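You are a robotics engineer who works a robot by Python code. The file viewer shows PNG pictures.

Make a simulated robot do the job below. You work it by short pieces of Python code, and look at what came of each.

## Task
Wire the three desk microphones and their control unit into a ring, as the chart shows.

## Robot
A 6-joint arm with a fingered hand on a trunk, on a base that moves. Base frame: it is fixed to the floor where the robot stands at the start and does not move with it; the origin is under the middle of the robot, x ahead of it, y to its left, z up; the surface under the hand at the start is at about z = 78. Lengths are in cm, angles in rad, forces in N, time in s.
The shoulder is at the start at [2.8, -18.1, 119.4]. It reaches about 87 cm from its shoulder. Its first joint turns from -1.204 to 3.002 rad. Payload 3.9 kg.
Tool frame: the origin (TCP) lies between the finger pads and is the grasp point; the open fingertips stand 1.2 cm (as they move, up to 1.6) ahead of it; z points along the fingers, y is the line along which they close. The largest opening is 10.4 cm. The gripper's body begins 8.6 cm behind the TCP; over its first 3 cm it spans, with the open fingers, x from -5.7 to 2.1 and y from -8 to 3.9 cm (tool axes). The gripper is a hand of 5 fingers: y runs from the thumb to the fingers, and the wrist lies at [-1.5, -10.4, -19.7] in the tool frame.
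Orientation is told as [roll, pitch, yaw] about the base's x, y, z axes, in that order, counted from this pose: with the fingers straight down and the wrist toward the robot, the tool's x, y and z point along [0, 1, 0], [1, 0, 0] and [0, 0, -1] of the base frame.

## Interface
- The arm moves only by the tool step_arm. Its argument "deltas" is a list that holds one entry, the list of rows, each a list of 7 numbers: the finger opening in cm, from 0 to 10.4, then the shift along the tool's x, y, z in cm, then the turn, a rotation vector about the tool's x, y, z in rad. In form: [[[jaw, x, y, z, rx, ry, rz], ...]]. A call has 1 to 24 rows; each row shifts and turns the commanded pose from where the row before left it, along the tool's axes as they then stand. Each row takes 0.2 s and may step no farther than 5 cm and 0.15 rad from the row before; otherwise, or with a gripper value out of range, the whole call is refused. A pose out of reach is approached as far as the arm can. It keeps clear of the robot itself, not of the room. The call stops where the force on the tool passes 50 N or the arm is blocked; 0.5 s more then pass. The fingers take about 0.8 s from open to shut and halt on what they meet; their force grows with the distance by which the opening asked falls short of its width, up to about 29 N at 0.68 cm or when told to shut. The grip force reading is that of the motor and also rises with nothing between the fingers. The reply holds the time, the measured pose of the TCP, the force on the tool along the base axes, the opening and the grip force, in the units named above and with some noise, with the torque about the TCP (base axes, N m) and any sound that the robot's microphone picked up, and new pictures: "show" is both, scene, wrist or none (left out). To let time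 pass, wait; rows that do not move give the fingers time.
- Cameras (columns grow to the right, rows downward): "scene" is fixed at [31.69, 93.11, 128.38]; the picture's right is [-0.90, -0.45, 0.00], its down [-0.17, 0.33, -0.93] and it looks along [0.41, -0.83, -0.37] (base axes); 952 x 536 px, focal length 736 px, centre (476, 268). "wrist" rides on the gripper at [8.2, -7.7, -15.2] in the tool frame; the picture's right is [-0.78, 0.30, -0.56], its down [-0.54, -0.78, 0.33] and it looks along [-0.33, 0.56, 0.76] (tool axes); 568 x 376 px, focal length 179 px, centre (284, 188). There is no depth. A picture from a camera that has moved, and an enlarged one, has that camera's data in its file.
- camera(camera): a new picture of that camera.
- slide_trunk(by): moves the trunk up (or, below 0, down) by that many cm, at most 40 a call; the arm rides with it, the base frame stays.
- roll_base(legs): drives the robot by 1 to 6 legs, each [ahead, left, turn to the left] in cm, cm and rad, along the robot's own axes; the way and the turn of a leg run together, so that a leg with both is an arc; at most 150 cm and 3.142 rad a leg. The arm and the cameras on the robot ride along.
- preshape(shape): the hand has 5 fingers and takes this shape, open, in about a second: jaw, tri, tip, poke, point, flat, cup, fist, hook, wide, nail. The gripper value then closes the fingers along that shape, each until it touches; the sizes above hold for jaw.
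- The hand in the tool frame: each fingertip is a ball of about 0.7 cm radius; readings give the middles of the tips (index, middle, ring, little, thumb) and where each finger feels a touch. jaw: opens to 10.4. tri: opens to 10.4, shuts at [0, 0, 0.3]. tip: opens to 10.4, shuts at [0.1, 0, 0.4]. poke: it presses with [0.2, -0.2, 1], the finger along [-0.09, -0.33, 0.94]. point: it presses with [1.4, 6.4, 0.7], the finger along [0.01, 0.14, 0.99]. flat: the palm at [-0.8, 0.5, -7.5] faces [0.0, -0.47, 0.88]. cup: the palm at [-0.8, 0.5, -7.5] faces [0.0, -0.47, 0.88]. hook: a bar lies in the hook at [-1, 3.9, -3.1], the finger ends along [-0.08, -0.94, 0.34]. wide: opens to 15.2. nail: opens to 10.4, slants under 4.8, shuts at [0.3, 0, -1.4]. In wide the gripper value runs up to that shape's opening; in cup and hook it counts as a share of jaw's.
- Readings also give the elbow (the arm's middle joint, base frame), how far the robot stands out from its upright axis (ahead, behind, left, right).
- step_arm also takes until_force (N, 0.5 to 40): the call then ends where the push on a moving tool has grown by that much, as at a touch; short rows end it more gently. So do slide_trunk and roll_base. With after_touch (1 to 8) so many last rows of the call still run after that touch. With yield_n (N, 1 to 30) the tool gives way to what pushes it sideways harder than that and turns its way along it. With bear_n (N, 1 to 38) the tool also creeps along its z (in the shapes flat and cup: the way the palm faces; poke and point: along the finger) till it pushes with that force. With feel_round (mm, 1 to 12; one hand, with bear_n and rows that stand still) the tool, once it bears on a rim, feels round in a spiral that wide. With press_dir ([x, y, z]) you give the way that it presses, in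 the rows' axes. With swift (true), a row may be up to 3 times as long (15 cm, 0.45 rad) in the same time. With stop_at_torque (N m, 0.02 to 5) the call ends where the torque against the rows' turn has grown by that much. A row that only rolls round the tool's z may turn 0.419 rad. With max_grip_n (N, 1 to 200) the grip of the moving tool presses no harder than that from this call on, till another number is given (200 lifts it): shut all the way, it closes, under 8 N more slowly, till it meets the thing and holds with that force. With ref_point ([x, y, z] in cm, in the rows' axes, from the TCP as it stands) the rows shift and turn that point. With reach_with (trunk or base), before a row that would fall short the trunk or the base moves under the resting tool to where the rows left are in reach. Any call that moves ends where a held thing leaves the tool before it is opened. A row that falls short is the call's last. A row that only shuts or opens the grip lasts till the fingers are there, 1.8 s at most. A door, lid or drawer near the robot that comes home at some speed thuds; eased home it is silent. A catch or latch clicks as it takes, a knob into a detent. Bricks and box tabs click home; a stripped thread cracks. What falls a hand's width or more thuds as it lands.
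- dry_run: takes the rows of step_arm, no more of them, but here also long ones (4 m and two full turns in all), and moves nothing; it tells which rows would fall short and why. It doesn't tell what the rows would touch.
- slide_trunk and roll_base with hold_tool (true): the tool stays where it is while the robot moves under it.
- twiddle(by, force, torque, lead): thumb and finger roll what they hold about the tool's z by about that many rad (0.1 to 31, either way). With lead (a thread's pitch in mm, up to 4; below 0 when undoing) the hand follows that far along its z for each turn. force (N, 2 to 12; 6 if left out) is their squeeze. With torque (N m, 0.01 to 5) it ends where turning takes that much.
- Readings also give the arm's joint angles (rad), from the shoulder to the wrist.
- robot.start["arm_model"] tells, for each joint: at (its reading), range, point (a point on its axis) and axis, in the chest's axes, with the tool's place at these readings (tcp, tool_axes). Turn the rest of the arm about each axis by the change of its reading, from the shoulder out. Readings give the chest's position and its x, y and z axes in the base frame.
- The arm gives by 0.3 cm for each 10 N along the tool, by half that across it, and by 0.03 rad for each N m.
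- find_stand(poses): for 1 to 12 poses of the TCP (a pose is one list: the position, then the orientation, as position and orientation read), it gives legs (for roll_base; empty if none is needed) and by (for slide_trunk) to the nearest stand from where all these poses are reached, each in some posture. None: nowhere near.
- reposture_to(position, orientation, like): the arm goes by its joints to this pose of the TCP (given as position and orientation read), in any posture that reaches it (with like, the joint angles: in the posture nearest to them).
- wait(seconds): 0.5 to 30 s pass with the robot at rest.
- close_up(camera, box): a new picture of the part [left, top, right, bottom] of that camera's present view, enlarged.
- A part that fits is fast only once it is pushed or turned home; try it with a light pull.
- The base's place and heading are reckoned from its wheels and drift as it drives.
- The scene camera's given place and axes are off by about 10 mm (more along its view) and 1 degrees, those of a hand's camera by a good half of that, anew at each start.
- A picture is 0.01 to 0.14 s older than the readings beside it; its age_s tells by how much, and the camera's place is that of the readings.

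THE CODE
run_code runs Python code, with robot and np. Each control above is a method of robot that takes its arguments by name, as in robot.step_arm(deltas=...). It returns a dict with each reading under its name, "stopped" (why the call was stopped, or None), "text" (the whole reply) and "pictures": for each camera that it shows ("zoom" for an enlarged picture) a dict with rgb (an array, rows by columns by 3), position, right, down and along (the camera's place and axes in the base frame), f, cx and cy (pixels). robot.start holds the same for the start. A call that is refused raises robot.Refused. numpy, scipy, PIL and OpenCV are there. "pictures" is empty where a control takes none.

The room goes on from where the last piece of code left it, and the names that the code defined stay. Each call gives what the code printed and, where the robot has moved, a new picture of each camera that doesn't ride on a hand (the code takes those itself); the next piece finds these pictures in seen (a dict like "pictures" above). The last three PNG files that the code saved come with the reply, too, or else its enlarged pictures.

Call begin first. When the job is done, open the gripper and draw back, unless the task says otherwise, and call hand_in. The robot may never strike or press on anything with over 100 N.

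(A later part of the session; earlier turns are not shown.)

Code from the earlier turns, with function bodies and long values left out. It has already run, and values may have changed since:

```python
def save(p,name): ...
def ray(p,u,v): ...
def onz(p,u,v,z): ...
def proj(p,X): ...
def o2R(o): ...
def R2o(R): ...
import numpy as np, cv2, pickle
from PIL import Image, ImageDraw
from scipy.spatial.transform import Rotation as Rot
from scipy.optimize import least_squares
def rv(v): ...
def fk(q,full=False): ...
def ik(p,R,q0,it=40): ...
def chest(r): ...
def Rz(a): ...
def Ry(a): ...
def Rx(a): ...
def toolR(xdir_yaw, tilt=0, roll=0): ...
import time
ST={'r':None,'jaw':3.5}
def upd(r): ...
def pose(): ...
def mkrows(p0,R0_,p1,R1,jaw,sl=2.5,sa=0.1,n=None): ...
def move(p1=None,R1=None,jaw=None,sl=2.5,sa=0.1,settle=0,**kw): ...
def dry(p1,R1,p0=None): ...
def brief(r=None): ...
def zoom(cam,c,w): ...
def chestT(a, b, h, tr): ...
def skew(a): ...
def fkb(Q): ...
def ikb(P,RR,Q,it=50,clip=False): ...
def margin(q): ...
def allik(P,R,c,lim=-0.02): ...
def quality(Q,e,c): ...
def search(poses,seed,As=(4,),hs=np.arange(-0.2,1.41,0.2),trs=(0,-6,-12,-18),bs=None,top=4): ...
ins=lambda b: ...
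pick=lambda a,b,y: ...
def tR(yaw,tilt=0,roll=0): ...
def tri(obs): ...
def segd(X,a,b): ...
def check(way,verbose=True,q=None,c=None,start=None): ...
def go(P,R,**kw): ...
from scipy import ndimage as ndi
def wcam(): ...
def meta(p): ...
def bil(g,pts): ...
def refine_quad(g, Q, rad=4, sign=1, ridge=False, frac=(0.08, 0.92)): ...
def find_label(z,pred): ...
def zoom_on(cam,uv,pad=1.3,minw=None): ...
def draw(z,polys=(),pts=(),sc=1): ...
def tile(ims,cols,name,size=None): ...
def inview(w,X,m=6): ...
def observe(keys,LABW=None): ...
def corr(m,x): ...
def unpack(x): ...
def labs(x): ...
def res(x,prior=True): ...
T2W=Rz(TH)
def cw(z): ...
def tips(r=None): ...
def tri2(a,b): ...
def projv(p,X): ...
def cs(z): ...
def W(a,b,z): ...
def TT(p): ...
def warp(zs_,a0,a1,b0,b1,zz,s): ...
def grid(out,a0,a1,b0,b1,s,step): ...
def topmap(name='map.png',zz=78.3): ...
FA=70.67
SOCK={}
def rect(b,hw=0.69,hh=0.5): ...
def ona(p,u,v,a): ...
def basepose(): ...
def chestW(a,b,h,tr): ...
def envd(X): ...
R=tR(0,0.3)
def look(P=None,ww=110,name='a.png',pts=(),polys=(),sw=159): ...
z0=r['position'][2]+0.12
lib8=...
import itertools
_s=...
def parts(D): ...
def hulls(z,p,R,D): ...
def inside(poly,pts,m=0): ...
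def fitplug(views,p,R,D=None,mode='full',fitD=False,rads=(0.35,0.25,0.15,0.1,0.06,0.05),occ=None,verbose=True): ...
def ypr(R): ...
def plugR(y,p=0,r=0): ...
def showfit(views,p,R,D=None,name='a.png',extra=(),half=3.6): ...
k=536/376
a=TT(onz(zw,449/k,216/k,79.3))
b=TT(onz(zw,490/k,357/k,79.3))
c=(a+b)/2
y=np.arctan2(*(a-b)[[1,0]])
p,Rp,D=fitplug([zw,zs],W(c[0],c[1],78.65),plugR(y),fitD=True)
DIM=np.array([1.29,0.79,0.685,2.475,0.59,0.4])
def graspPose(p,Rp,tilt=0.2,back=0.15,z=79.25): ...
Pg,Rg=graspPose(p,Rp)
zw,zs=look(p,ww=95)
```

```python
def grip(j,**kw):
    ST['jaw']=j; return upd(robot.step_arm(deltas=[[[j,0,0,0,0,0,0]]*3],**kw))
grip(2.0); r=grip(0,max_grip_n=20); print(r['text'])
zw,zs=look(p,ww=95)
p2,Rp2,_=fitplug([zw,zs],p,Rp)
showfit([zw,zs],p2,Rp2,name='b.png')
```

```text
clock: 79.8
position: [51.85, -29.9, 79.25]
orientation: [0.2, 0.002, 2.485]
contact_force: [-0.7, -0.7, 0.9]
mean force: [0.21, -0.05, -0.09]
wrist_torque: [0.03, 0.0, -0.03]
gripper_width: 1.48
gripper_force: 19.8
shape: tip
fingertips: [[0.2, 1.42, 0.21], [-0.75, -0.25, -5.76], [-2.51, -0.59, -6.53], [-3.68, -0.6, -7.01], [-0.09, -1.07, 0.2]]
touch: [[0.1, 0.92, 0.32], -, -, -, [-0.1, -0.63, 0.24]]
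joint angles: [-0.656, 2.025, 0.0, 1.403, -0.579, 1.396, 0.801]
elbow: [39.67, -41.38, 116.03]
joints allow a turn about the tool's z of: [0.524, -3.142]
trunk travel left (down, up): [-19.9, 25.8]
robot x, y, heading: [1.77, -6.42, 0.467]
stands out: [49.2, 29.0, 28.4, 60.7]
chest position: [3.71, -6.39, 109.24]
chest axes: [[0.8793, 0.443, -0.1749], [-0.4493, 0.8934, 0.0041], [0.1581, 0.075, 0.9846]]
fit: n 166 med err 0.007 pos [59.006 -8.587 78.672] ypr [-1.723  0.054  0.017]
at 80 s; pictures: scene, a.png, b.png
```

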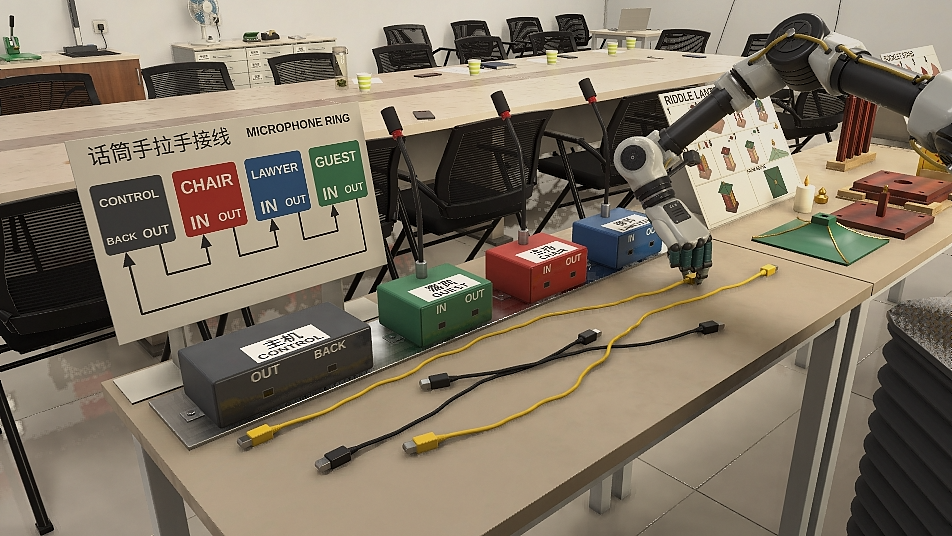

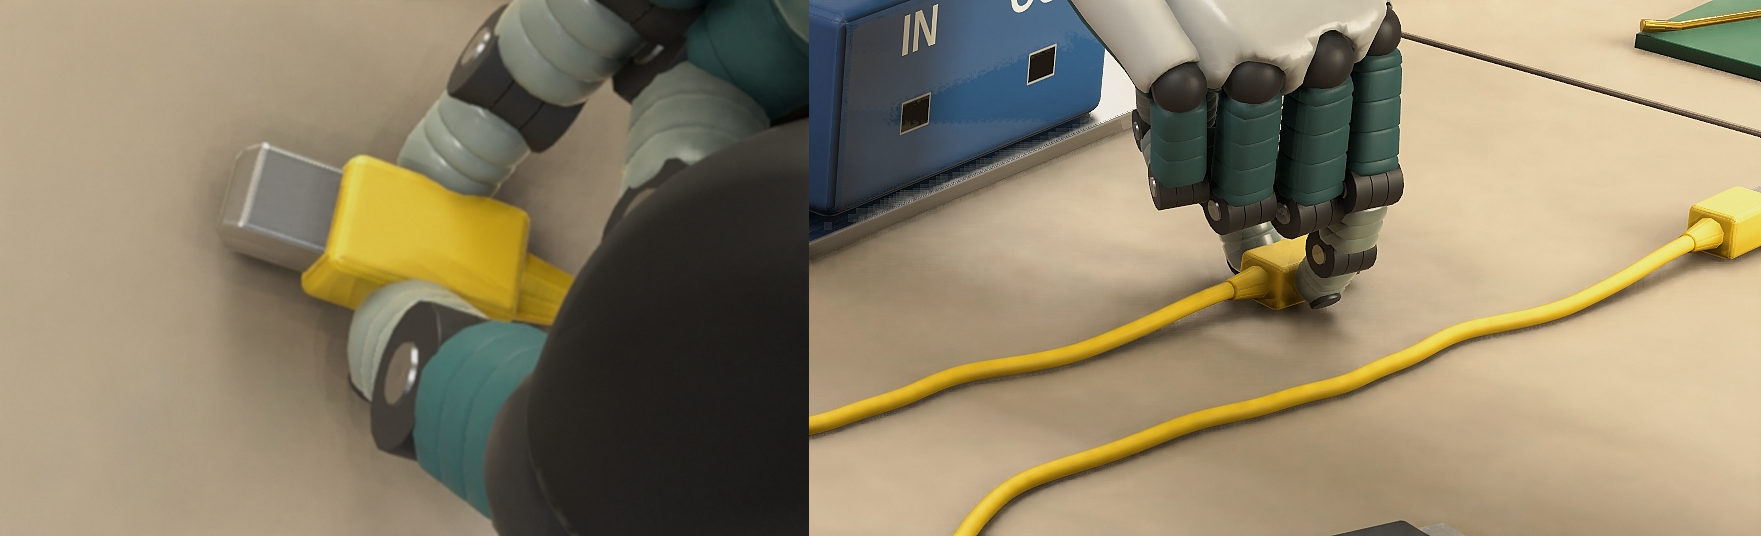

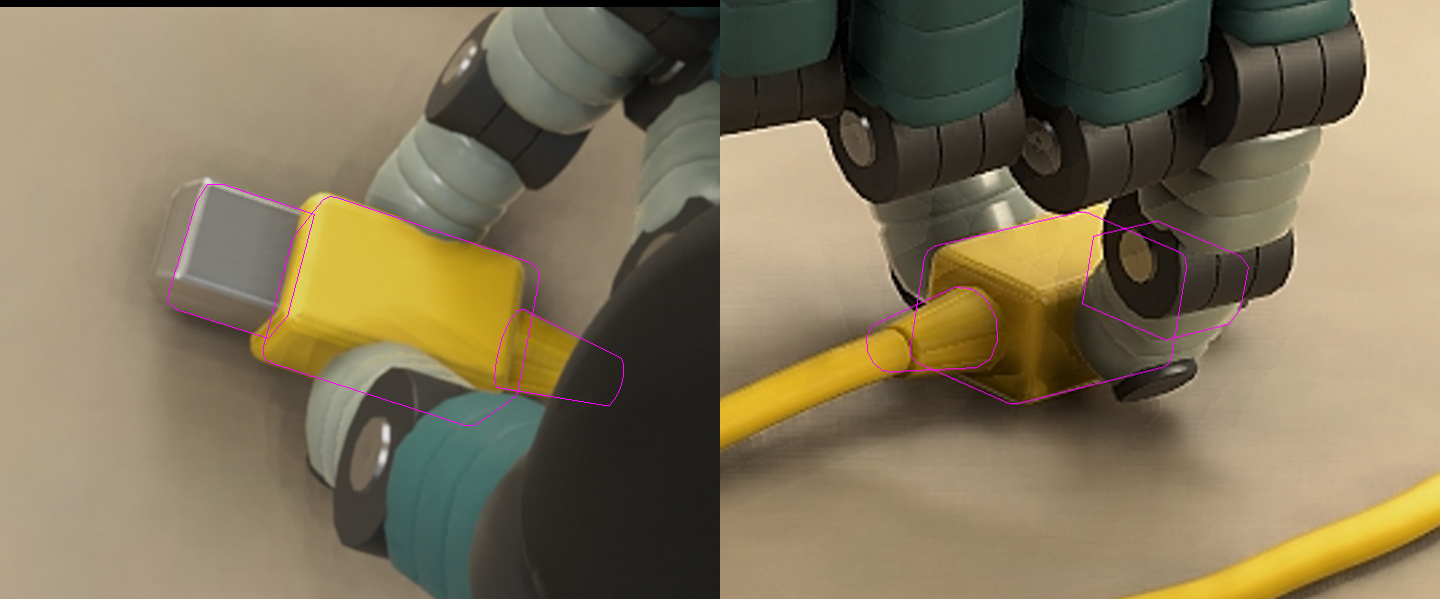

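```python
lib9=r'''
def score(views,G,p,R):
    tot=0
    for z,g in zip(views,G):
        H=hulls(z,p,R,DIM); sc=z['f']/((p-z['position'])@z['along']); polys=[uv[h] for h,uv in H]; cam=R.T@(z['position']-p)
        for k in (0,1):
            q=polys[k]; q2=np.roll(q,-1,0); L=np.linalg.norm(q2-q,axis=1); s=np.r_[0,np.cumsum(L)]; ss=np.arange(0,s[-1],0.08*sc); i=np.searchsorted(s,ss,'right')-1
            t=(q2-q)[i]/L[i,None]; P=q[i]+t*(ss-s[i])[:,None]; N=np.c_[-t[:,1],t[:,0]]
            ok=np.ones(len(P),bool)
            if k==1: ok&=~inside(polys[0],P,0.03*sc)
            gr=np.sqrt(sum((bil(g[...,c],P+N)-bil(g[...,c],P-N))**2 for c in range(3)))
            tot+=(np.minimum(gr[ok],20)/20).sum()
    return tot
def fitmulti(views,p,R,n=10,sp=0.2,sa=0.08,mode='full',verbose=True):
    views=[cropview(z,p) for z in views]
    G=[ndi.gaussian_filter(cv2.cvtColor(np.ascontiguousarray(z['rgb']),cv2.COLOR_RGB2LAB).astype(float)*[1,1.5,1.5],(1,1,0)) for z in views]
    out=[]
    for i in range(n):
        d=np.random.randn(6)*([sp]*3+[sa]*3)*(i>0)
        if mode=='flat': d[[2,3,4]]=0
        try:
            b=max(out,key=lambda o:o[0])[1:] if (out and i>=n//2) else (p,R)
            pp,RR,_=fitplug(views,b[0]+d[:3],rv(d[3:])@b[1],mode=mode,rads=(0.25,0.15,0.08,0.05),verbose=False); out.append((score(views,G,pp,RR),pp,RR))
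        except Exception as e: pass
    out.sort(key=lambda o:-o[0])
    if verbose:
        for o in out[:3]: print('  score %.0f'%o[0],TT(o[1]),ypr(o[2]))
    return out[0][1],out[0][2]
def cropview(z,p,half=3.8):
    sc=z['f']/((p-z['position'])@z['along']); c=proj(z,p); h,w=z['rgb'].shape[:2]
    x0=int(max(0,c[0]-half*sc)); y0=int(max(0,c[1]-half*sc)); o=dict(z); o['rgb']=z['rgb'][y0:int(c[1]+half*sc),x0:int(c[0]+half*sc)]; o['cx']=z['cx']-x0; o['cy']=z['cy']-y0
    return o
def setrel(p,R):
    P,Rt=pose(); ST['rel']=(Rt.T@(p-P),Rt.T@R); print('rel',ST['rel'][0],Rot.from_matrix(np.diag([1,-1,-1.])@ST['rel'][1]).as_euler('ZYX'))
def plugnow():
    P,Rt=pose(); return P+Rt@ST['rel'][0],Rt@ST['rel'][1]
def toolfor(p,R):
    Rt=R@ST['rel'][1].T; return p-Rt@ST['rel'][0],Rt
def measure(n=8,sp=0.15,sa=0.06,extra=(),name='b.png',use=(0,1),ww=95):
    p,R=plugnow(); zw,zs=look(p+R[:,0]*0.8,ww=ww); V=[[zw,zs][i] for i in use]
    p,R=fitmulti(V,p,R,n,sp,sa); showfit([zw,zs],p,R,name=name,extra=extra); setrel(p,R); ST['views']=(zw,zs)
    print('tip',TT(p+R[:,0]*DIM[3])); return p,R
'''
open('lib9.py','w').write(lib9); exec(lib9)
t0=time.time(); p2,Rp2=fitmulti([zw,zs],p,Rp2); print(time.time()-t0); setrel(p2,Rp2)
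P,R=pose(); move(P+[0,0,3.5],R,sl=0.8)
Pt,Rt=toolfor(W(62,-12.46,82),plugR(0))
print(check([(Pt,Rt)]))
go(Pt,Rt,sl=1,sa=0.08,settle=2); brief()
p3,Rp3=measure()
```

```text
score 171 [58.995 -8.758 78.689] [-1.699 -0.023  0.02 ]
  score 169 [58.982 -8.706 78.635] [-1.739  0.084  0.053]
  score 166 [59.013 -8.584 78.677] [-1.703  0.052 -0.019]
1.9701294898986816
rel [0.175 0.176 0.607] [0.15  0.175 0.048]
quality 0.35 margin 0.35 {'table': 7.4, 'units': 6.1, 'mic': 4.7} [-0.43  2.16  1.79 -1.48  1.47 -0.13]
True
{'position': [52.86, -34.16, 82.58], 'orientation': [0.178, -0.026, -2.095], 'contact_force': [-0.7, 0.0, -0.2], 'mean force': [0.41, 0.17, -0.4], 'wrist_torque': [0.02, 0.02, -0.03], 'gripper_width': 1.42, 'gripper_force': 20.3, 'joint angles': [-0.429, 2.173, 0.0, 1.799, -1.471, 1.471, -0.126]}
  score 183 [ 61.997 -12.436  82.043] [-0.152 -0.011 -0.002]
  score 182 [ 61.997 -12.436  82.043] [-0.153 -0.011 -0.002]
  score 182 [ 61.997 -12.436  82.043] [-0.152 -0.011 -0.001]
rel [0.179 0.28  0.585] [-0.009  0.167  0.022]
tip [ 64.443 -12.812  82.071]
at 86 s; pictures: scene, a.png, b.png
```

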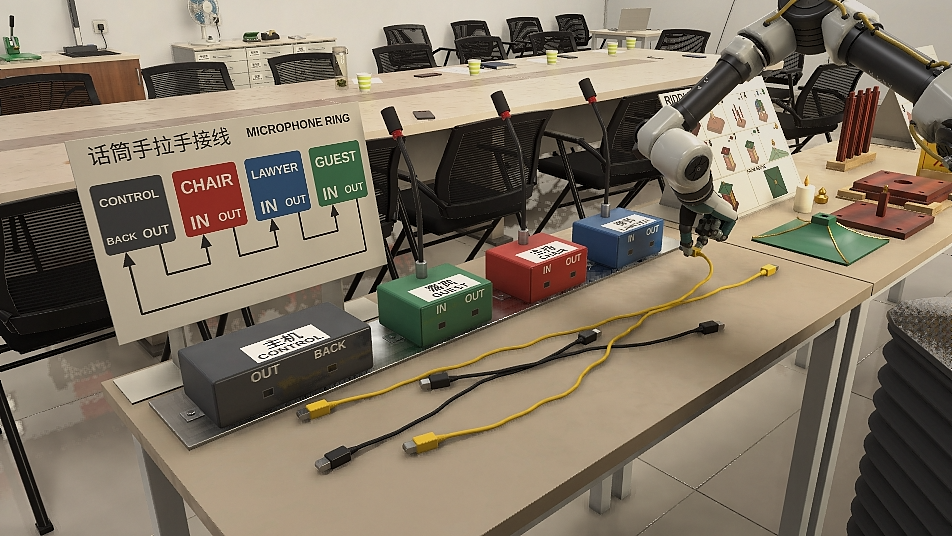

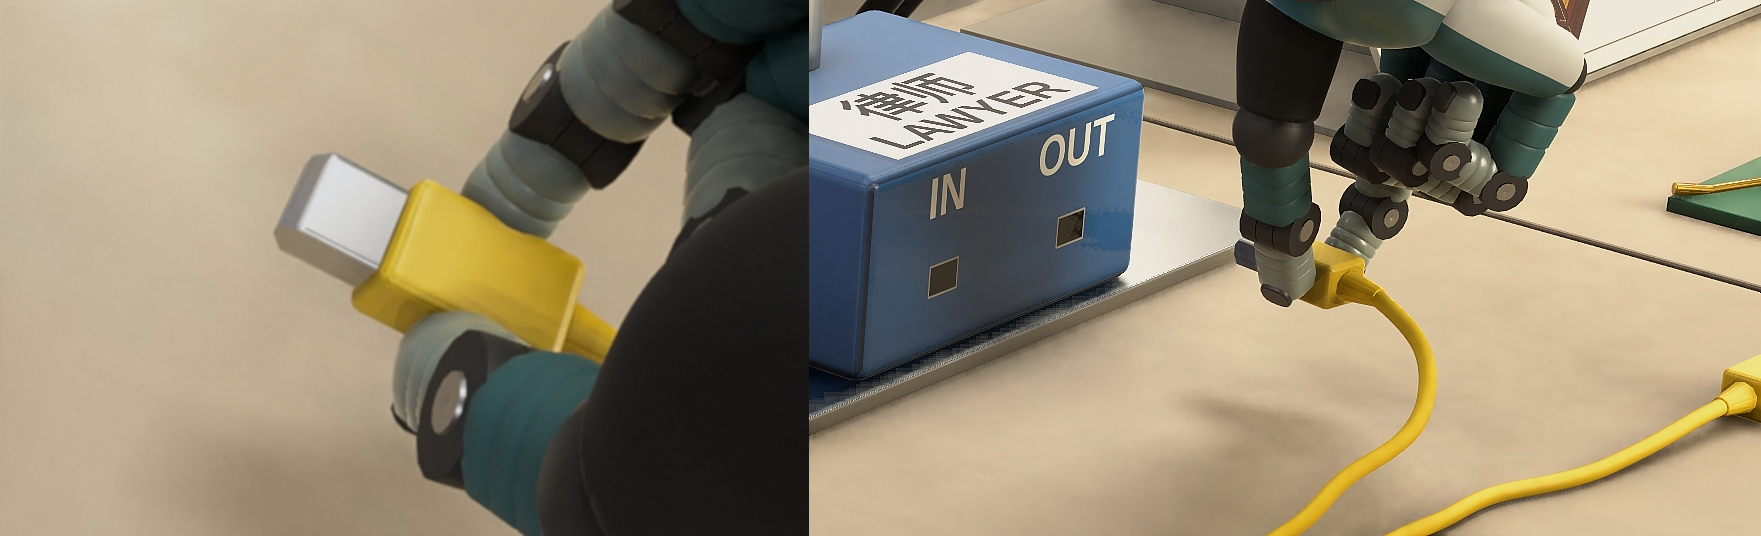

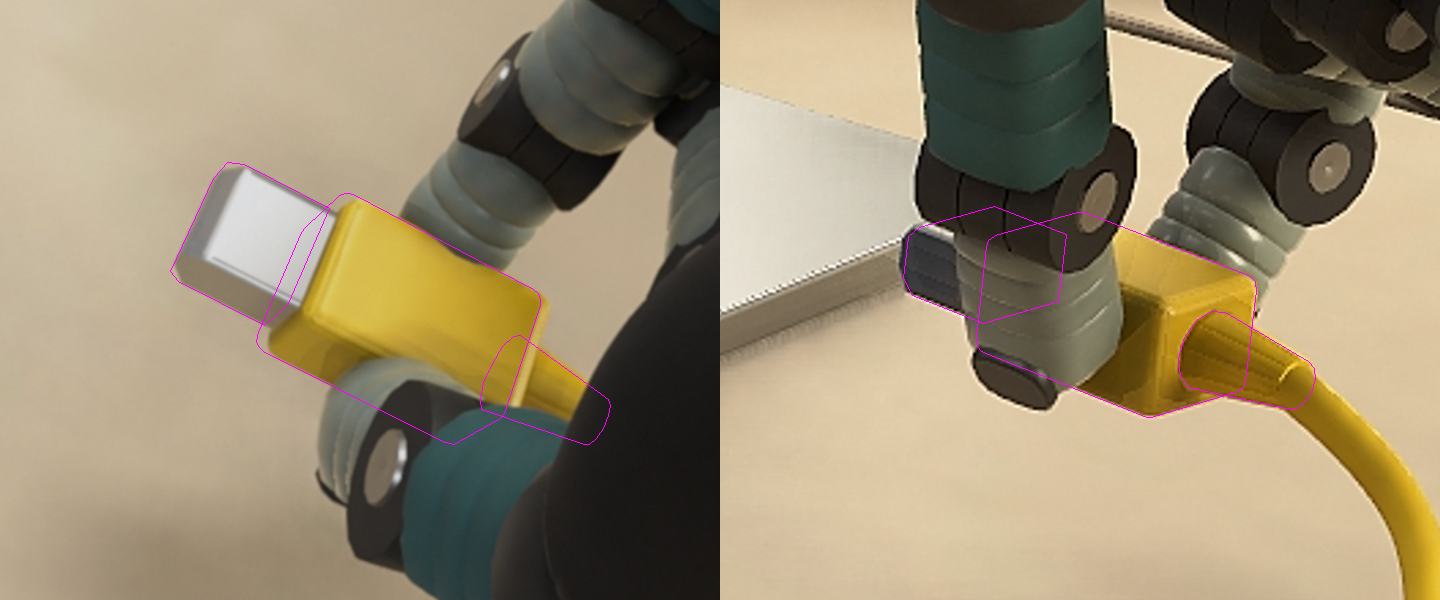

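```python
src=open('lib8.py').read()
src=src.replace("def fitplug(views,p,R,D=None,","def shifted(z,s):\n    o=dict(z); o['position']=z['position']+z['right']*s[0]+z['down']*s[1]; return o\ndef fitplug(views,p,R,D=None,sh0=(0,0),")
src=src.replace("    for rad in rads:\n        M=[]\n","    sh=np.array(sh0,float); two=len(views)>1\n    for rad in rads:\n        M=[]\n")
src=src.replace("            H=hulls(z,p,R,D); sc=z['f']/((p-z['position'])@z['along']); polys=[uv[h] for h,uv in H]\n            for k in (0,1):","            if vi==0 and two: z=shifted(z,sh)\n            H=hulls(z,p,R,D); sc=z['f']/((p-z['position'])@z['along']); polys=[uv[h] for h,uv in H]\n            for k in (0,1):")
src=src.replace("M.append((z,k,","M.append((vi,z,k,").replace("for z,k,I,J,Tt,N,Q,sc,w in M:\n","for vi,z,k,I,J,Tt,N,Q,sc,w in M:\n                if vi==0 and two: z=shifted(z,x[6:8])\n")
src=src.replace("D+(x[6:] if fitD else 0)","D+(x[8:] if fitD else 0)").replace("np.concatenate(o+[x*0.03])","np.concatenate(o+[x*0.03,(sh+x[6:8])*0.1])").replace("np.zeros(12 if fitD else 6)","np.zeros(14 if fitD else 8)").replace("p,R,D=app(s.x)","p,R,D=app(s.x); sh=sh+s.x[6:8]; ST['sh']=sh")
src=src.replace("DIM=np.array([1.3,0.8,0.65,2.6,0.6,0.4])","DIM=np.array([1.29,0.79,0.685,2.475,0.59,0.4])")
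open('lib8.py','w').write(src); exec(src)
s9=open('lib9.py').read()
s9=s9.replace("pp,RR,_=fitplug(views,b[0]+d[:3],rv(d[3:])@b[1],mode=mode,rads=(0.25,0.15,0.08,0.05),verbose=False); out.append((score(views,G,pp,RR),pp,RR))","pp,RR,_=fitplug(views,b[0]+d[:3],rv(d[3:])@b[1],sh0=np.random.randn(2)*0.06,mode=mode,rads=(0.25,0.15,0.08,0.05),verbose=False); out.append((score([shifted(views[0],ST['sh'])]+views[1:],G,pp,RR),pp,RR,ST['sh']))")
s9=s9.replace("TT(o[1]),ypr(o[2]))","TT(o[1]),ypr(o[2]),'shift',o[3])").replace("    return out[0][1],out[0][2]","    ST['sh']=out[0][3]\n    return out[0][1],out[0][2]").replace("showfit([zw,zs],p,R,name=name,extra=extra)","showfit([shifted(zw,ST['sh']),zs],p,R,name=name,extra=extra)")
open('lib9.py','w').write(s9); exec(s9)
p3,Rp3=fitmulti(list(ST['views']),p3,Rp3,8,0.1,0.04); setrel(p3,Rp3)
def sockpose(n,gap): return W(FA-gap-DIM[3],SOCK[n][1],SOCK[n][2]),plugR(0)
Pt,Rt=toolfor(*sockpose('LOUT',2.0)); print(check([(Pt,Rt),(Pt+plugR(0)[:,0]*3.3,Rt)]))
go(Pt,Rt,sl=0.8,sa=0.05,settle=2); brief()
p3,Rp3=measure(extra=[rect(SOCK['LOUT'][1])])
```

```text
score 188 [ 62.026 -12.428  82.044] [-0.143 -0.022 -0.007] shift [-0.033  0.001]
  score 188 [ 62.036 -12.445  82.033] [-0.145 -0.019 -0.004] shift [-0.043 -0.015]
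  score 187 [ 62.04  -12.452  82.031] [-0.144 -0.02  -0.004] shift [-0.045 -0.021]
rel [0.206 0.268 0.589] [0.    0.156 0.019]
quality 0.35 margin 0.35 {'table': 6.7, 'units': 0.9, 'mic': 3.7} [-0.55  2.21  1.54 -1.46  1.34 -0.44]
False
{'position': [56.57, -35.9, 81.65], 'orientation': [0.152, -0.02, -1.954], 'contact_force': [0.3, 0.1, -0.1], 'mean force': [0.16, -0.32, 0.16], 'wrist_torque': [0.0, -0.01, -0.02], 'gripper_width': 1.43, 'gripper_force': 19.9, 'joint angles': [-0.478, 2.18, 0.0, 1.686, -1.518, 1.396, -0.33]}
  score 202 [ 66.843 -13.432  80.644] [ 0.024 -0.047 -0.006] shift [-0.611 -1.055]
  score 192 [ 66.21  -12.459  81.065] [-0.003 -0.034 -0.   ] shift [-0.04   0.043]
  score 180 [ 66.144 -12.385  81.044] [-0.043  0.065 -0.039] shift [-0.018  0.138]
rel [0.827 1.065 1.166] [0.026 0.104 0.018]
tip [ 69.315 -13.372  80.761]
at 91 s; pictures: scene, a.png, b.png
```

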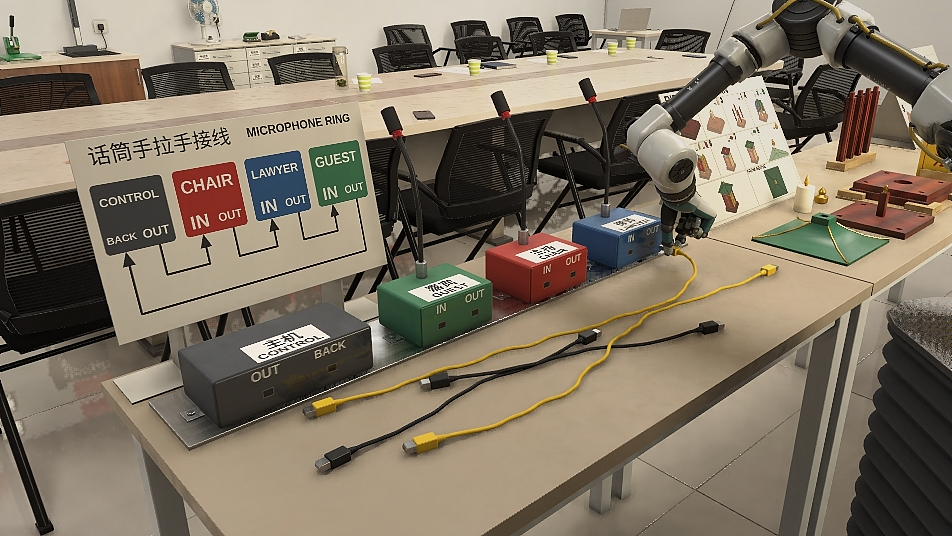

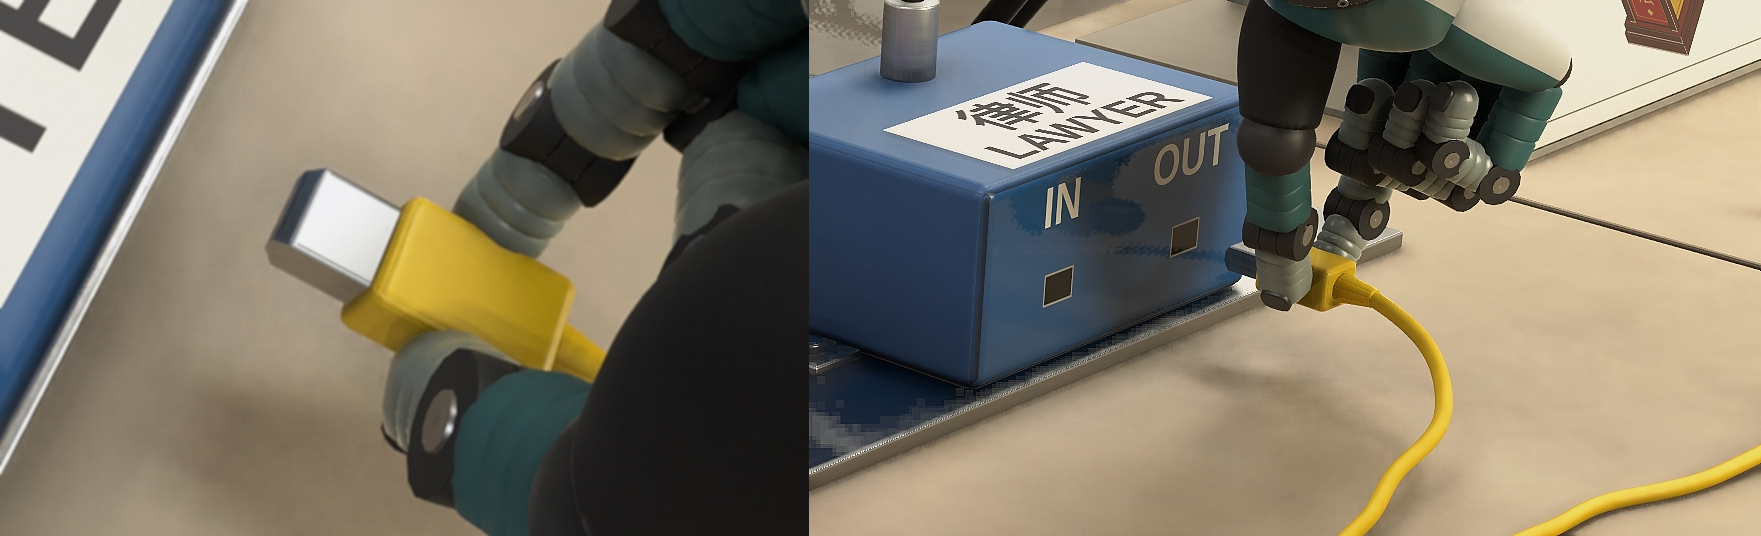

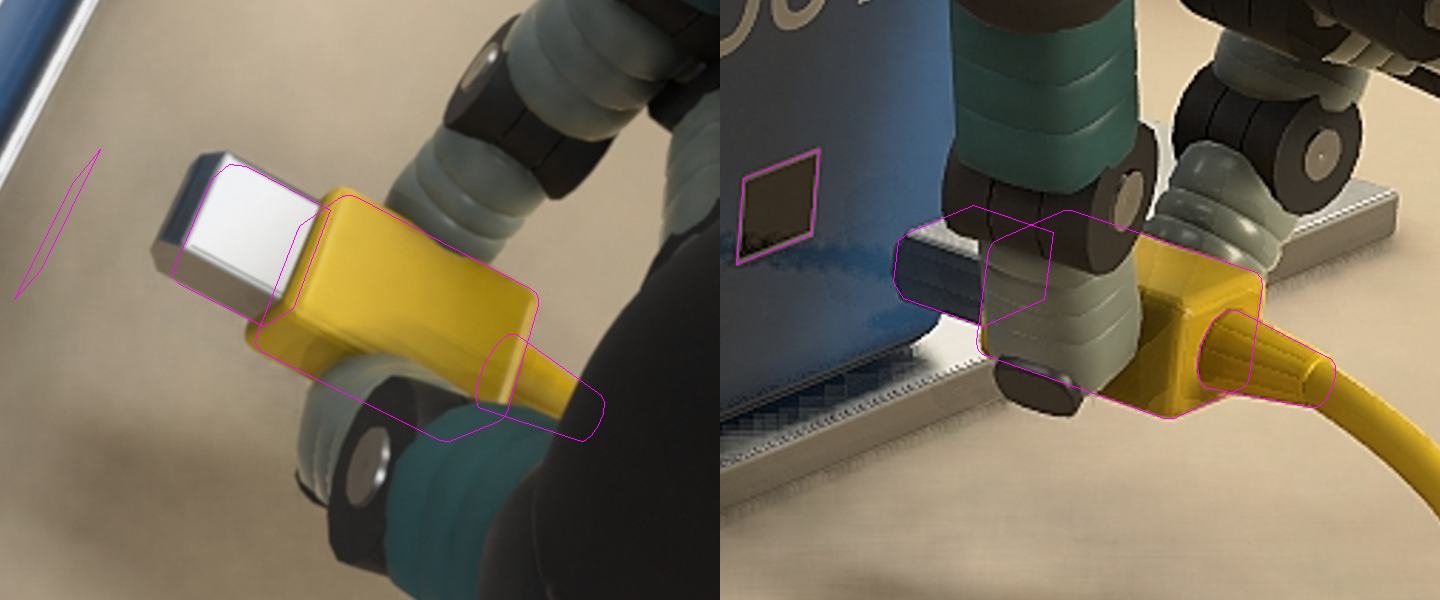

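```python
src=open('lib8.py').read()
src=src.replace("gr2=gr*np.exp(-0.5*(off/(rad*sc*0.9))**2);","pk=np.zeros_like(gr,bool); pk[:,1:-1]=(gr[:,1:-1]>=gr[:,2:])&(gr[:,1:-1]>=gr[:,:-2]); gr2=pk*np.tanh(gr/14)*np.exp(-0.5*(off/(rad*sc*0.9))**2);")
src=src.replace("return np.concatenate(o+[x*0.03,(sh+x[6:8])*0.1])","o=np.concatenate(o); fs=max(0.015,rad/5); o=np.sign(o)*fs*np.sqrt(np.log1p((o/fs)**2))\n            return np.concatenate([o,x*0.05,(sh+x[6:8])*0.35])")
src=src.replace(",loss='cauchy',f_scale=max(0.015,rad/5))",",max_nfev=15,diff_step=None)")
open('lib8.py','w').write(src); exec(src)
s9=open('lib9.py').read().replace("G,pp,RR),pp,RR,ST['sh']))","G,pp,RR)-(ST['sh']@ST['sh'])*150,pp,RR,ST['sh']))")
open('lib9.py','w').write(s9); exec(s9)
zw,zs=ST['views']
p3,Rp3=fitmulti([zw,zs],*sockpose('LOUT',2.0),12,0.1,0.04); setrel(p3,Rp3); showfit([shifted(zw,ST['sh']),zs],p3,Rp3,name='b.png'); print(TT(p3+Rp3[:,0]*DIM[3]))
```

```text
score 192 [ 66.201 -12.451  81.069] [-0.007 -0.033  0.005] shift [-0.035  0.054]
  score 192 [ 66.202 -12.452  81.068] [-0.008 -0.033  0.008] shift [-0.035  0.053]
  score 192 [ 66.203 -12.453  81.067] [-0.008 -0.033  0.007] shift [-0.036  0.052]
rel [0.256 0.095 0.629] [-0.005  0.119  0.024]
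[ 68.675 -12.469  81.152]
at 91 s; pictures: b.png
```

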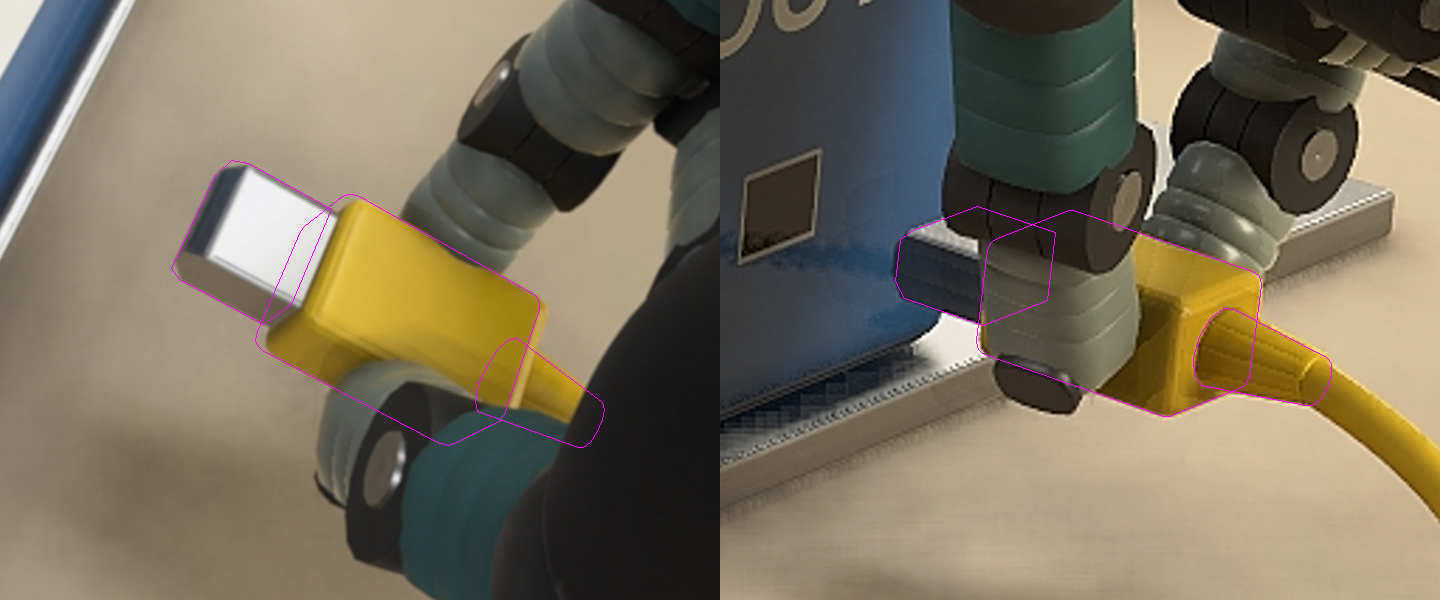

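```python
Ps=[];Cs=[]
for i in range(6):
    r=upd(robot.wait(seconds=0.5)); Ps.append(r['position']+r['orientation']); w=wcam(); Cs.append(np.r_[w['position'],w['along'],w['right']])
print(np.array(Ps)); print(np.array(Cs)); print(r['text'])
for i in range(3):
    pp,RR=fitmulti([zw],p3,Rp3,8,0.1,0.04)
showfit([zw,zs],pp,RR,name='b.png')
```

```text
[[ 56.58  -35.9    81.67    0.152  -0.02   -1.954]
 [ 56.58  -35.91   81.66    0.152  -0.02   -1.954]
 [ 56.58  -35.91   81.66    0.152  -0.02   -1.954]
 [ 56.58  -35.91   81.66    0.152  -0.02   -1.954]
 [ 56.58  -35.91   81.67    0.152  -0.02   -1.954]
 [ 56.58  -35.91   81.66    0.152  -0.02   -1.954]]
[[ 64.96  -30.62   97.94   -0.411  -0.452  -0.792  -0.898   0.05    0.438]
 [ 64.96  -30.62   97.94   -0.411  -0.452  -0.791  -0.898   0.05    0.438]
 [ 64.96  -30.62   97.94   -0.411  -0.452  -0.791  -0.898   0.05    0.438]
 [ 64.96  -30.62   97.94   -0.411  -0.452  -0.791  -0.898   0.05    0.438]
 [ 64.96  -30.62   97.94   -0.411  -0.452  -0.791  -0.898   0.05    0.438]
 [ 64.96  -30.62   97.94   -0.411  -0.452  -0.791  -0.898   0.05    0.438]]
clock: 96.8
position: [56.58, -35.91, 81.66]
orientation: [0.152, -0.02, -1.954]
contact_force: [-0.5, -0.5, -0.8]
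mean force: [0.35, 0.03, -0.38]
wrist_torque: [-0.01, -0.03, -0.04]
gripper_width: 1.46
gripper_force: 20.1
shape: tip
fingertips: [[0.41, 1.12, 0.32], [-0.83, -0.29, -5.82], [-2.49, -0.41, -6.49], [-3.67, -0.55, -7.05], [0.4, -1.28, 0.19]]
touch: [[0.39, 0.69, 0.36], -, -, -, [0.4, -0.84, 0.29]]
joint angles: [-0.476, 2.18, 0.0, 1.686, -1.52, 1.396, -0.33]
elbow: [39.57, -38.64, 122.05]
trunk travel left (down, up): [-19.9, 25.8]
robot x, y, heading: [1.77, -6.42, 0.467]
stands out: [48.9, 29.0, 28.4, 54.0]
chest position: [3.7, -6.37, 109.24]
chest axes: [[0.8793, 0.4429, -0.175], [-0.4493, 0.8934, 0.0038], [0.1581, 0.0752, 0.9846]]
  score 105 [ 65.795 -12.801  80.461] [-0.034  0.06   0.309] shift [ 0. -0.]
  score 105 [ 65.796 -12.797  80.468] [-0.031  0.053  0.309] shift [-0. -0.]
  score 104 [ 65.798 -12.791  80.485] [-0.032  0.055  0.32 ] shift [ 0. -0.]
  score 93 [ 66.207 -12.479  81.154] [-0.011 -0.029 -0.008] shift [-0. -0.]
  score 93 [ 66.206 -12.48   81.153] [-0.013 -0.027 -0.007] shift [-0. -0.]
  score 93 [ 66.206 -12.482  81.149] [-0.011 -0.03  -0.008] shift [-0. -0.]
  score 105 [ 65.796 -12.798  80.468] [-0.033  0.058  0.31 ] shift [0. 0.]
  score 105 [ 65.796 -12.798  80.465] [-0.032  0.054  0.307] shift [0. 0.]
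  score 94 [ 66.265 -12.293  81.554] [-0.011 -0.031 -0.092] shift [0. 0.]
at 97 s; pictures: scene, b.png
```

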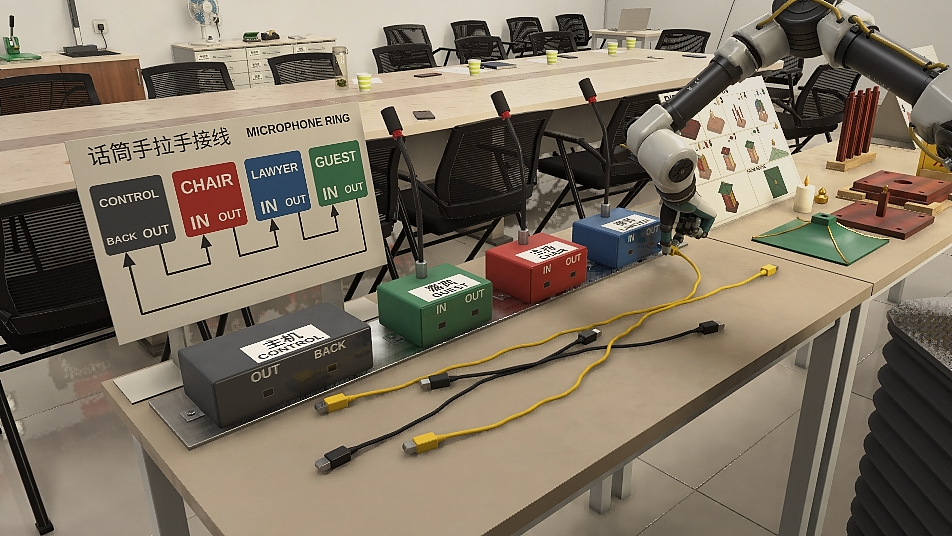

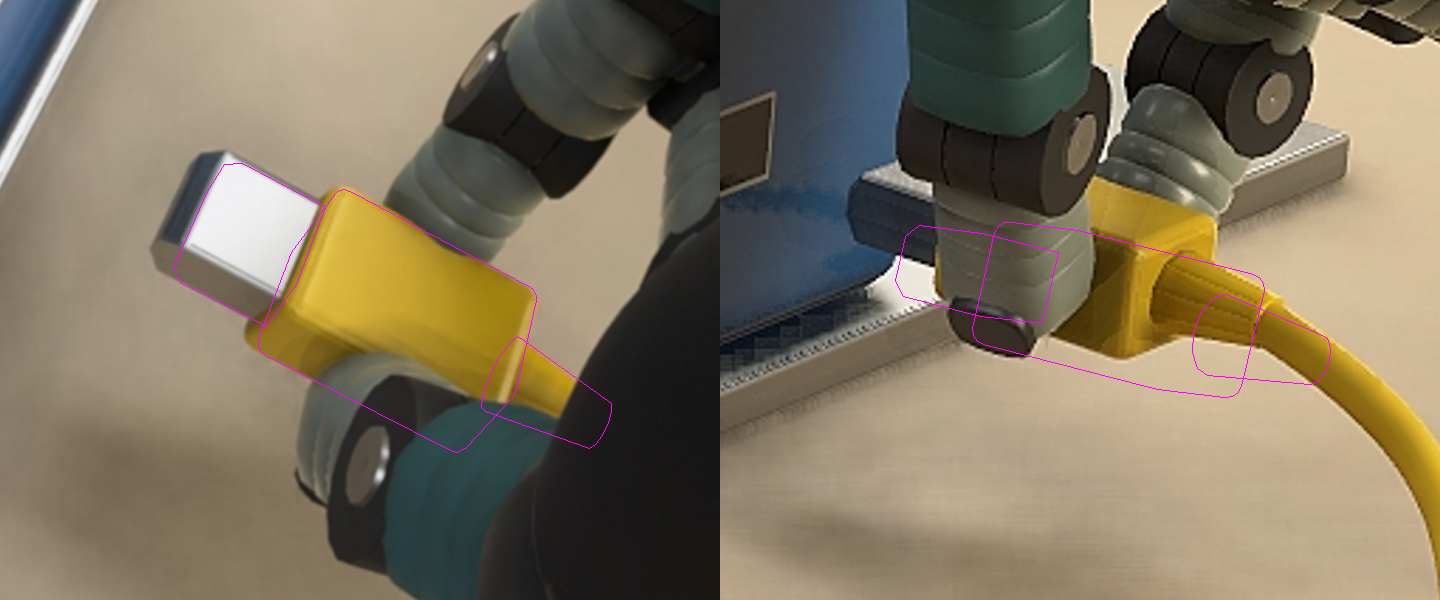

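```python
ST['col']='y'
src=open('lib8.py').read()
src=src.replace("                pk=np.zeros_like","                if k==0: gr=bodygrad(g,pts,N[:,None])\n                pk=np.zeros_like")
src=src.replace("def fitplug(","def bodygrad(g,P,N):\n    if ST['col']=='y': return np.maximum(0,bil(g[...,2],P-N)-bil(g[...,2],P+N))\n    return np.maximum(0,bil(g[...,0],P+N)-bil(g[...,0],P-N))*0.8\ndef fitplug(")
open('lib8.py','w').write(src); exec(src)
s9=open('lib9.py').read().replace("            tot+=","            if k==0: gr=bodygrad(g,P,N*np.sign(((P-q.mean(0))*N).sum(1))[:,None])\n            tot+=").replace("np.minimum(gr[ok],20)/20","np.minimum(gr[ok],14)/14")
open('lib9.py','w').write(s9); exec(s9)
p3,Rp3=measure(n=10)
Pt,Rt=toolfor(*sockpose('LOUT',0.5)); move(Pt,Rt,sl=0.5,sa=0.03,settle=1,until_force=4); brief(); print(ST['r']['fingertips'])
p3,Rp3=measure(n=10,name='c.png',extra=[rect(SOCK['LOUT'][1])])
```

```text
score 172 [ 66.629 -12.408  81.109] [-0.027 -0.131  0.002] shift [-0.056  0.026]
  score 172 [ 66.63  -12.408  81.109] [-0.027 -0.131  0.003] shift [-0.056  0.025]
  score 172 [ 66.629 -12.408  81.11 ] [-0.026 -0.131  0.003] shift [-0.055  0.026]
rel [0.671 0.045 0.661] [-0.026  0.021  0.018]
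tip [ 69.082 -12.473  81.432]
{'position': [57.64, -36.37, 81.75], 'orientation': [0.027, -0.02, -1.926], 'contact_force': [0.1, 0.3, -0.5], 'wrist_torque': [0.0, 0.04, 0.03], 'gripper_width': 1.46, 'gripper_force': 20.2, 'joint angles': [-0.517, 2.19, 0.0, 1.562, -1.412, 1.405, -0.548]}
[[0.41, 1.12, 0.32], [-0.83, -0.29, -5.82], [-2.49, -0.41, -6.49], [-3.67, -0.55, -7.05], [0.4, -1.28, 0.19]]
  score 153 [ 67.612 -12.323  81.156] [-0.007 -0.007 -0.004] shift [ 0.012 -0.009]
  score 152 [ 67.612 -12.324  81.156] [-0.006 -0.007 -0.003] shift [ 0.012 -0.01 ]
  score 152 [ 67.612 -12.324  81.156] [-0.007 -0.007 -0.003] shift [ 0.013 -0.01 ]
rel [ 0.576 -0.057  0.608] [-0.032  0.021  0.015]
tip [ 70.087 -12.34   81.173]
at 98 s; pictures: scene, b.png, a.png, c.png
```

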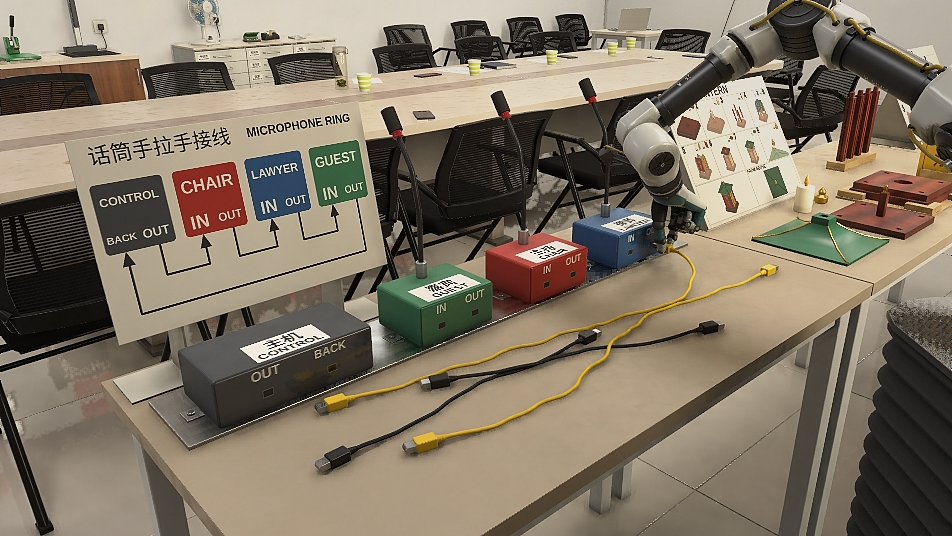

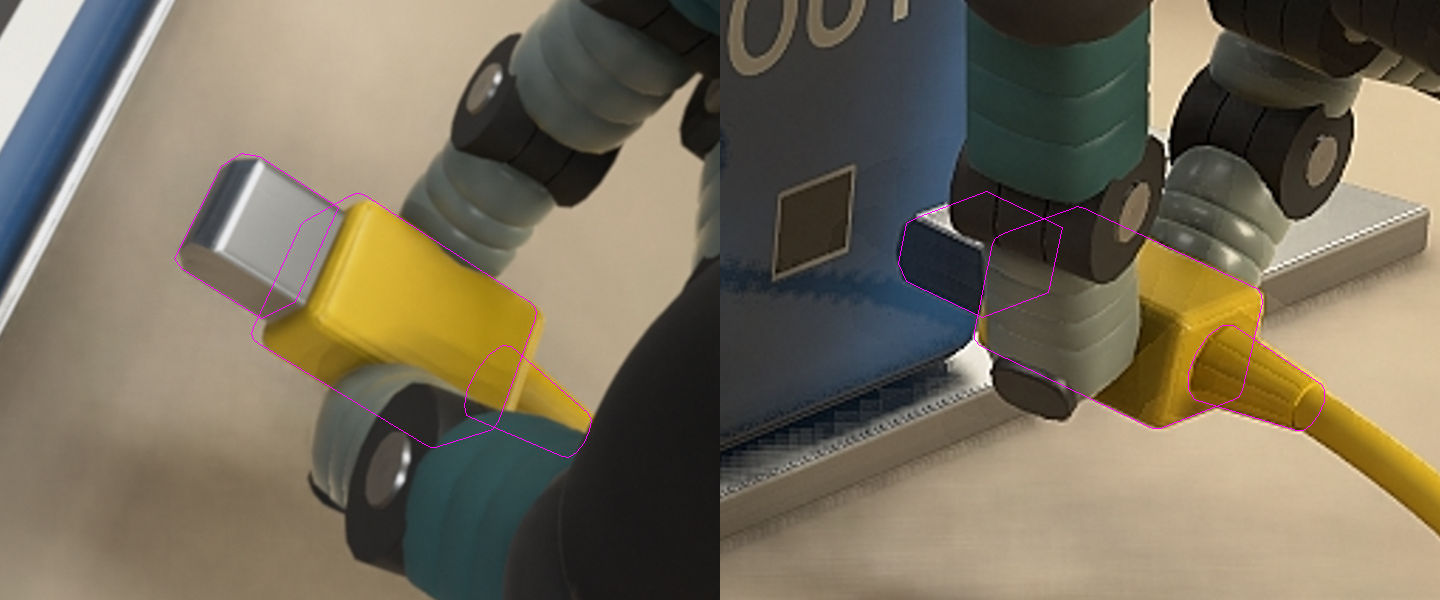

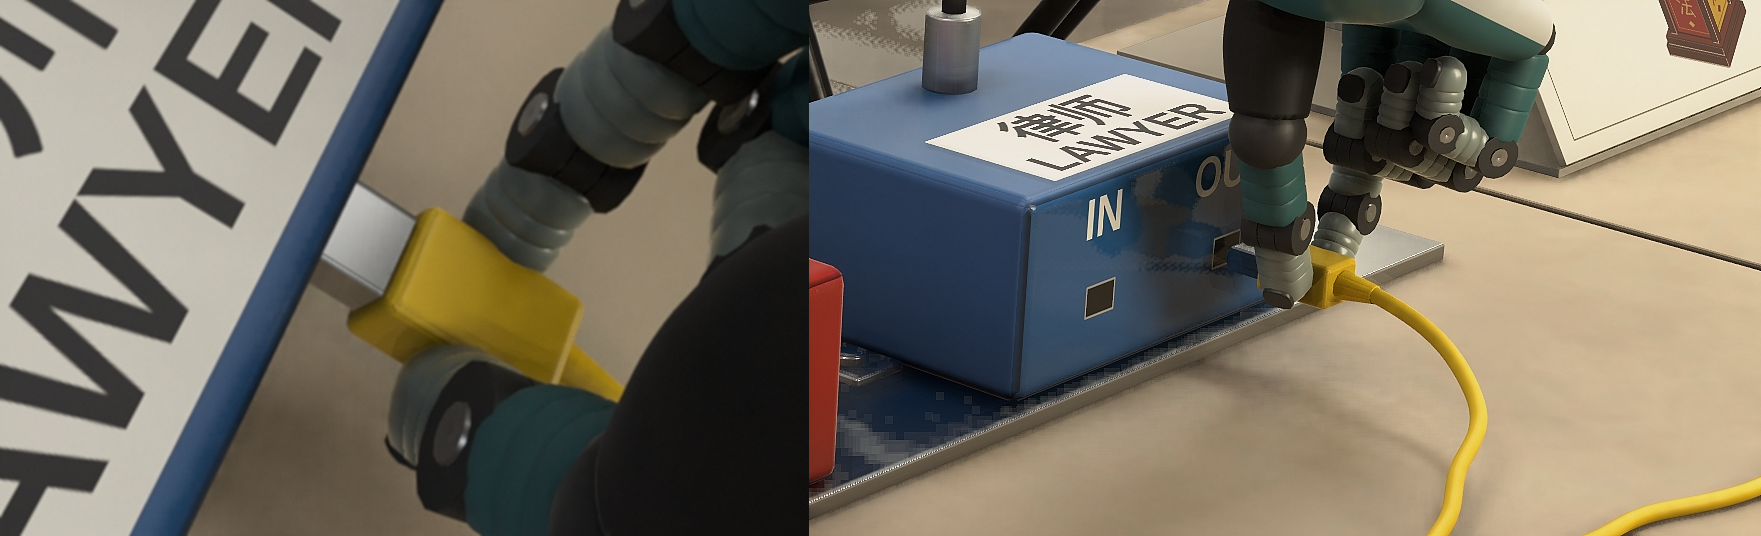

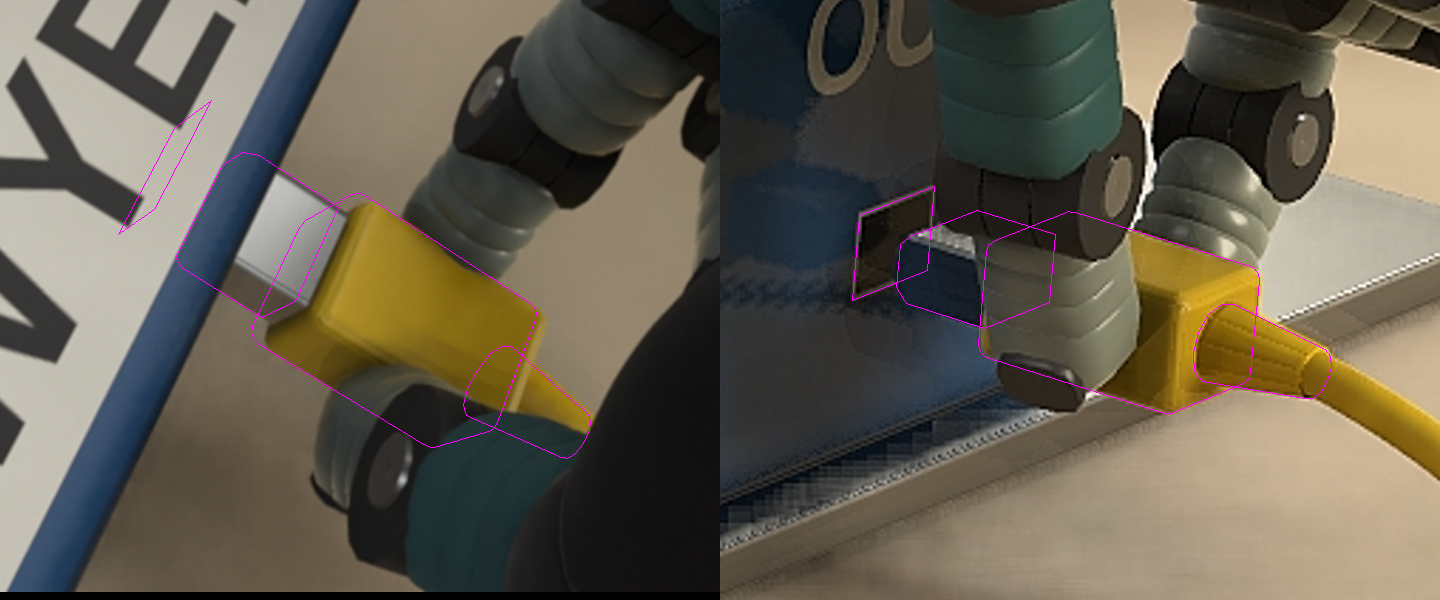

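```python
zw,zs=ST['views']
V=[cropview(zw,p3),cropview(zs,p3)]
G=[ndi.gaussian_filter(cv2.cvtColor(np.ascontiguousarray(z['rgb']),cv2.COLOR_RGB2LAB).astype(float)*[1,1.5,1.5],(1,1,0)) for z in V]
ax=Rp3[:,0]; s_=np.array([ax@zw['right'],ax@zw['down']]); s_/=np.linalg.norm(s_)
for d in np.arange(-0.05,0.25,0.03): print(round(d,2),round(score([shifted(V[0],ST['sh']+s_*d)],G[:1],p3,Rp3),1),end='; ')
pp,RR,_=fitplug(V,p3,Rp3,sh0=s_*0.12,rads=(0.1,0.06,0.05)); print(ST['sh'])
showfit([shifted(zw,ST['sh']),zs],pp,RR,name='c.png')
g=G[0][...,2]; Image.fromarray(np.clip((g-g.min())*255/(g.max()-g.min()),0,255).astype(np.uint8)).resize((g.shape[1]*2,g.shape[0]*2)).save('b.png')
```

```text
-0.05 65.4; -0.02 70.0; 0.01 72.2; 0.04 73.9; 0.07 61.8; 0.1 64.4; 0.13 71.1; 0.16 73.5; 0.19 71.8; 0.22 67.3; fit: n 130 med err 0.004 pos [ 67.557 -12.248  81.187] ypr [-0.011 -0.004 -0.004] 
[-0.069  0.   ]
at 98 s; pictures: c.png, b.png
```

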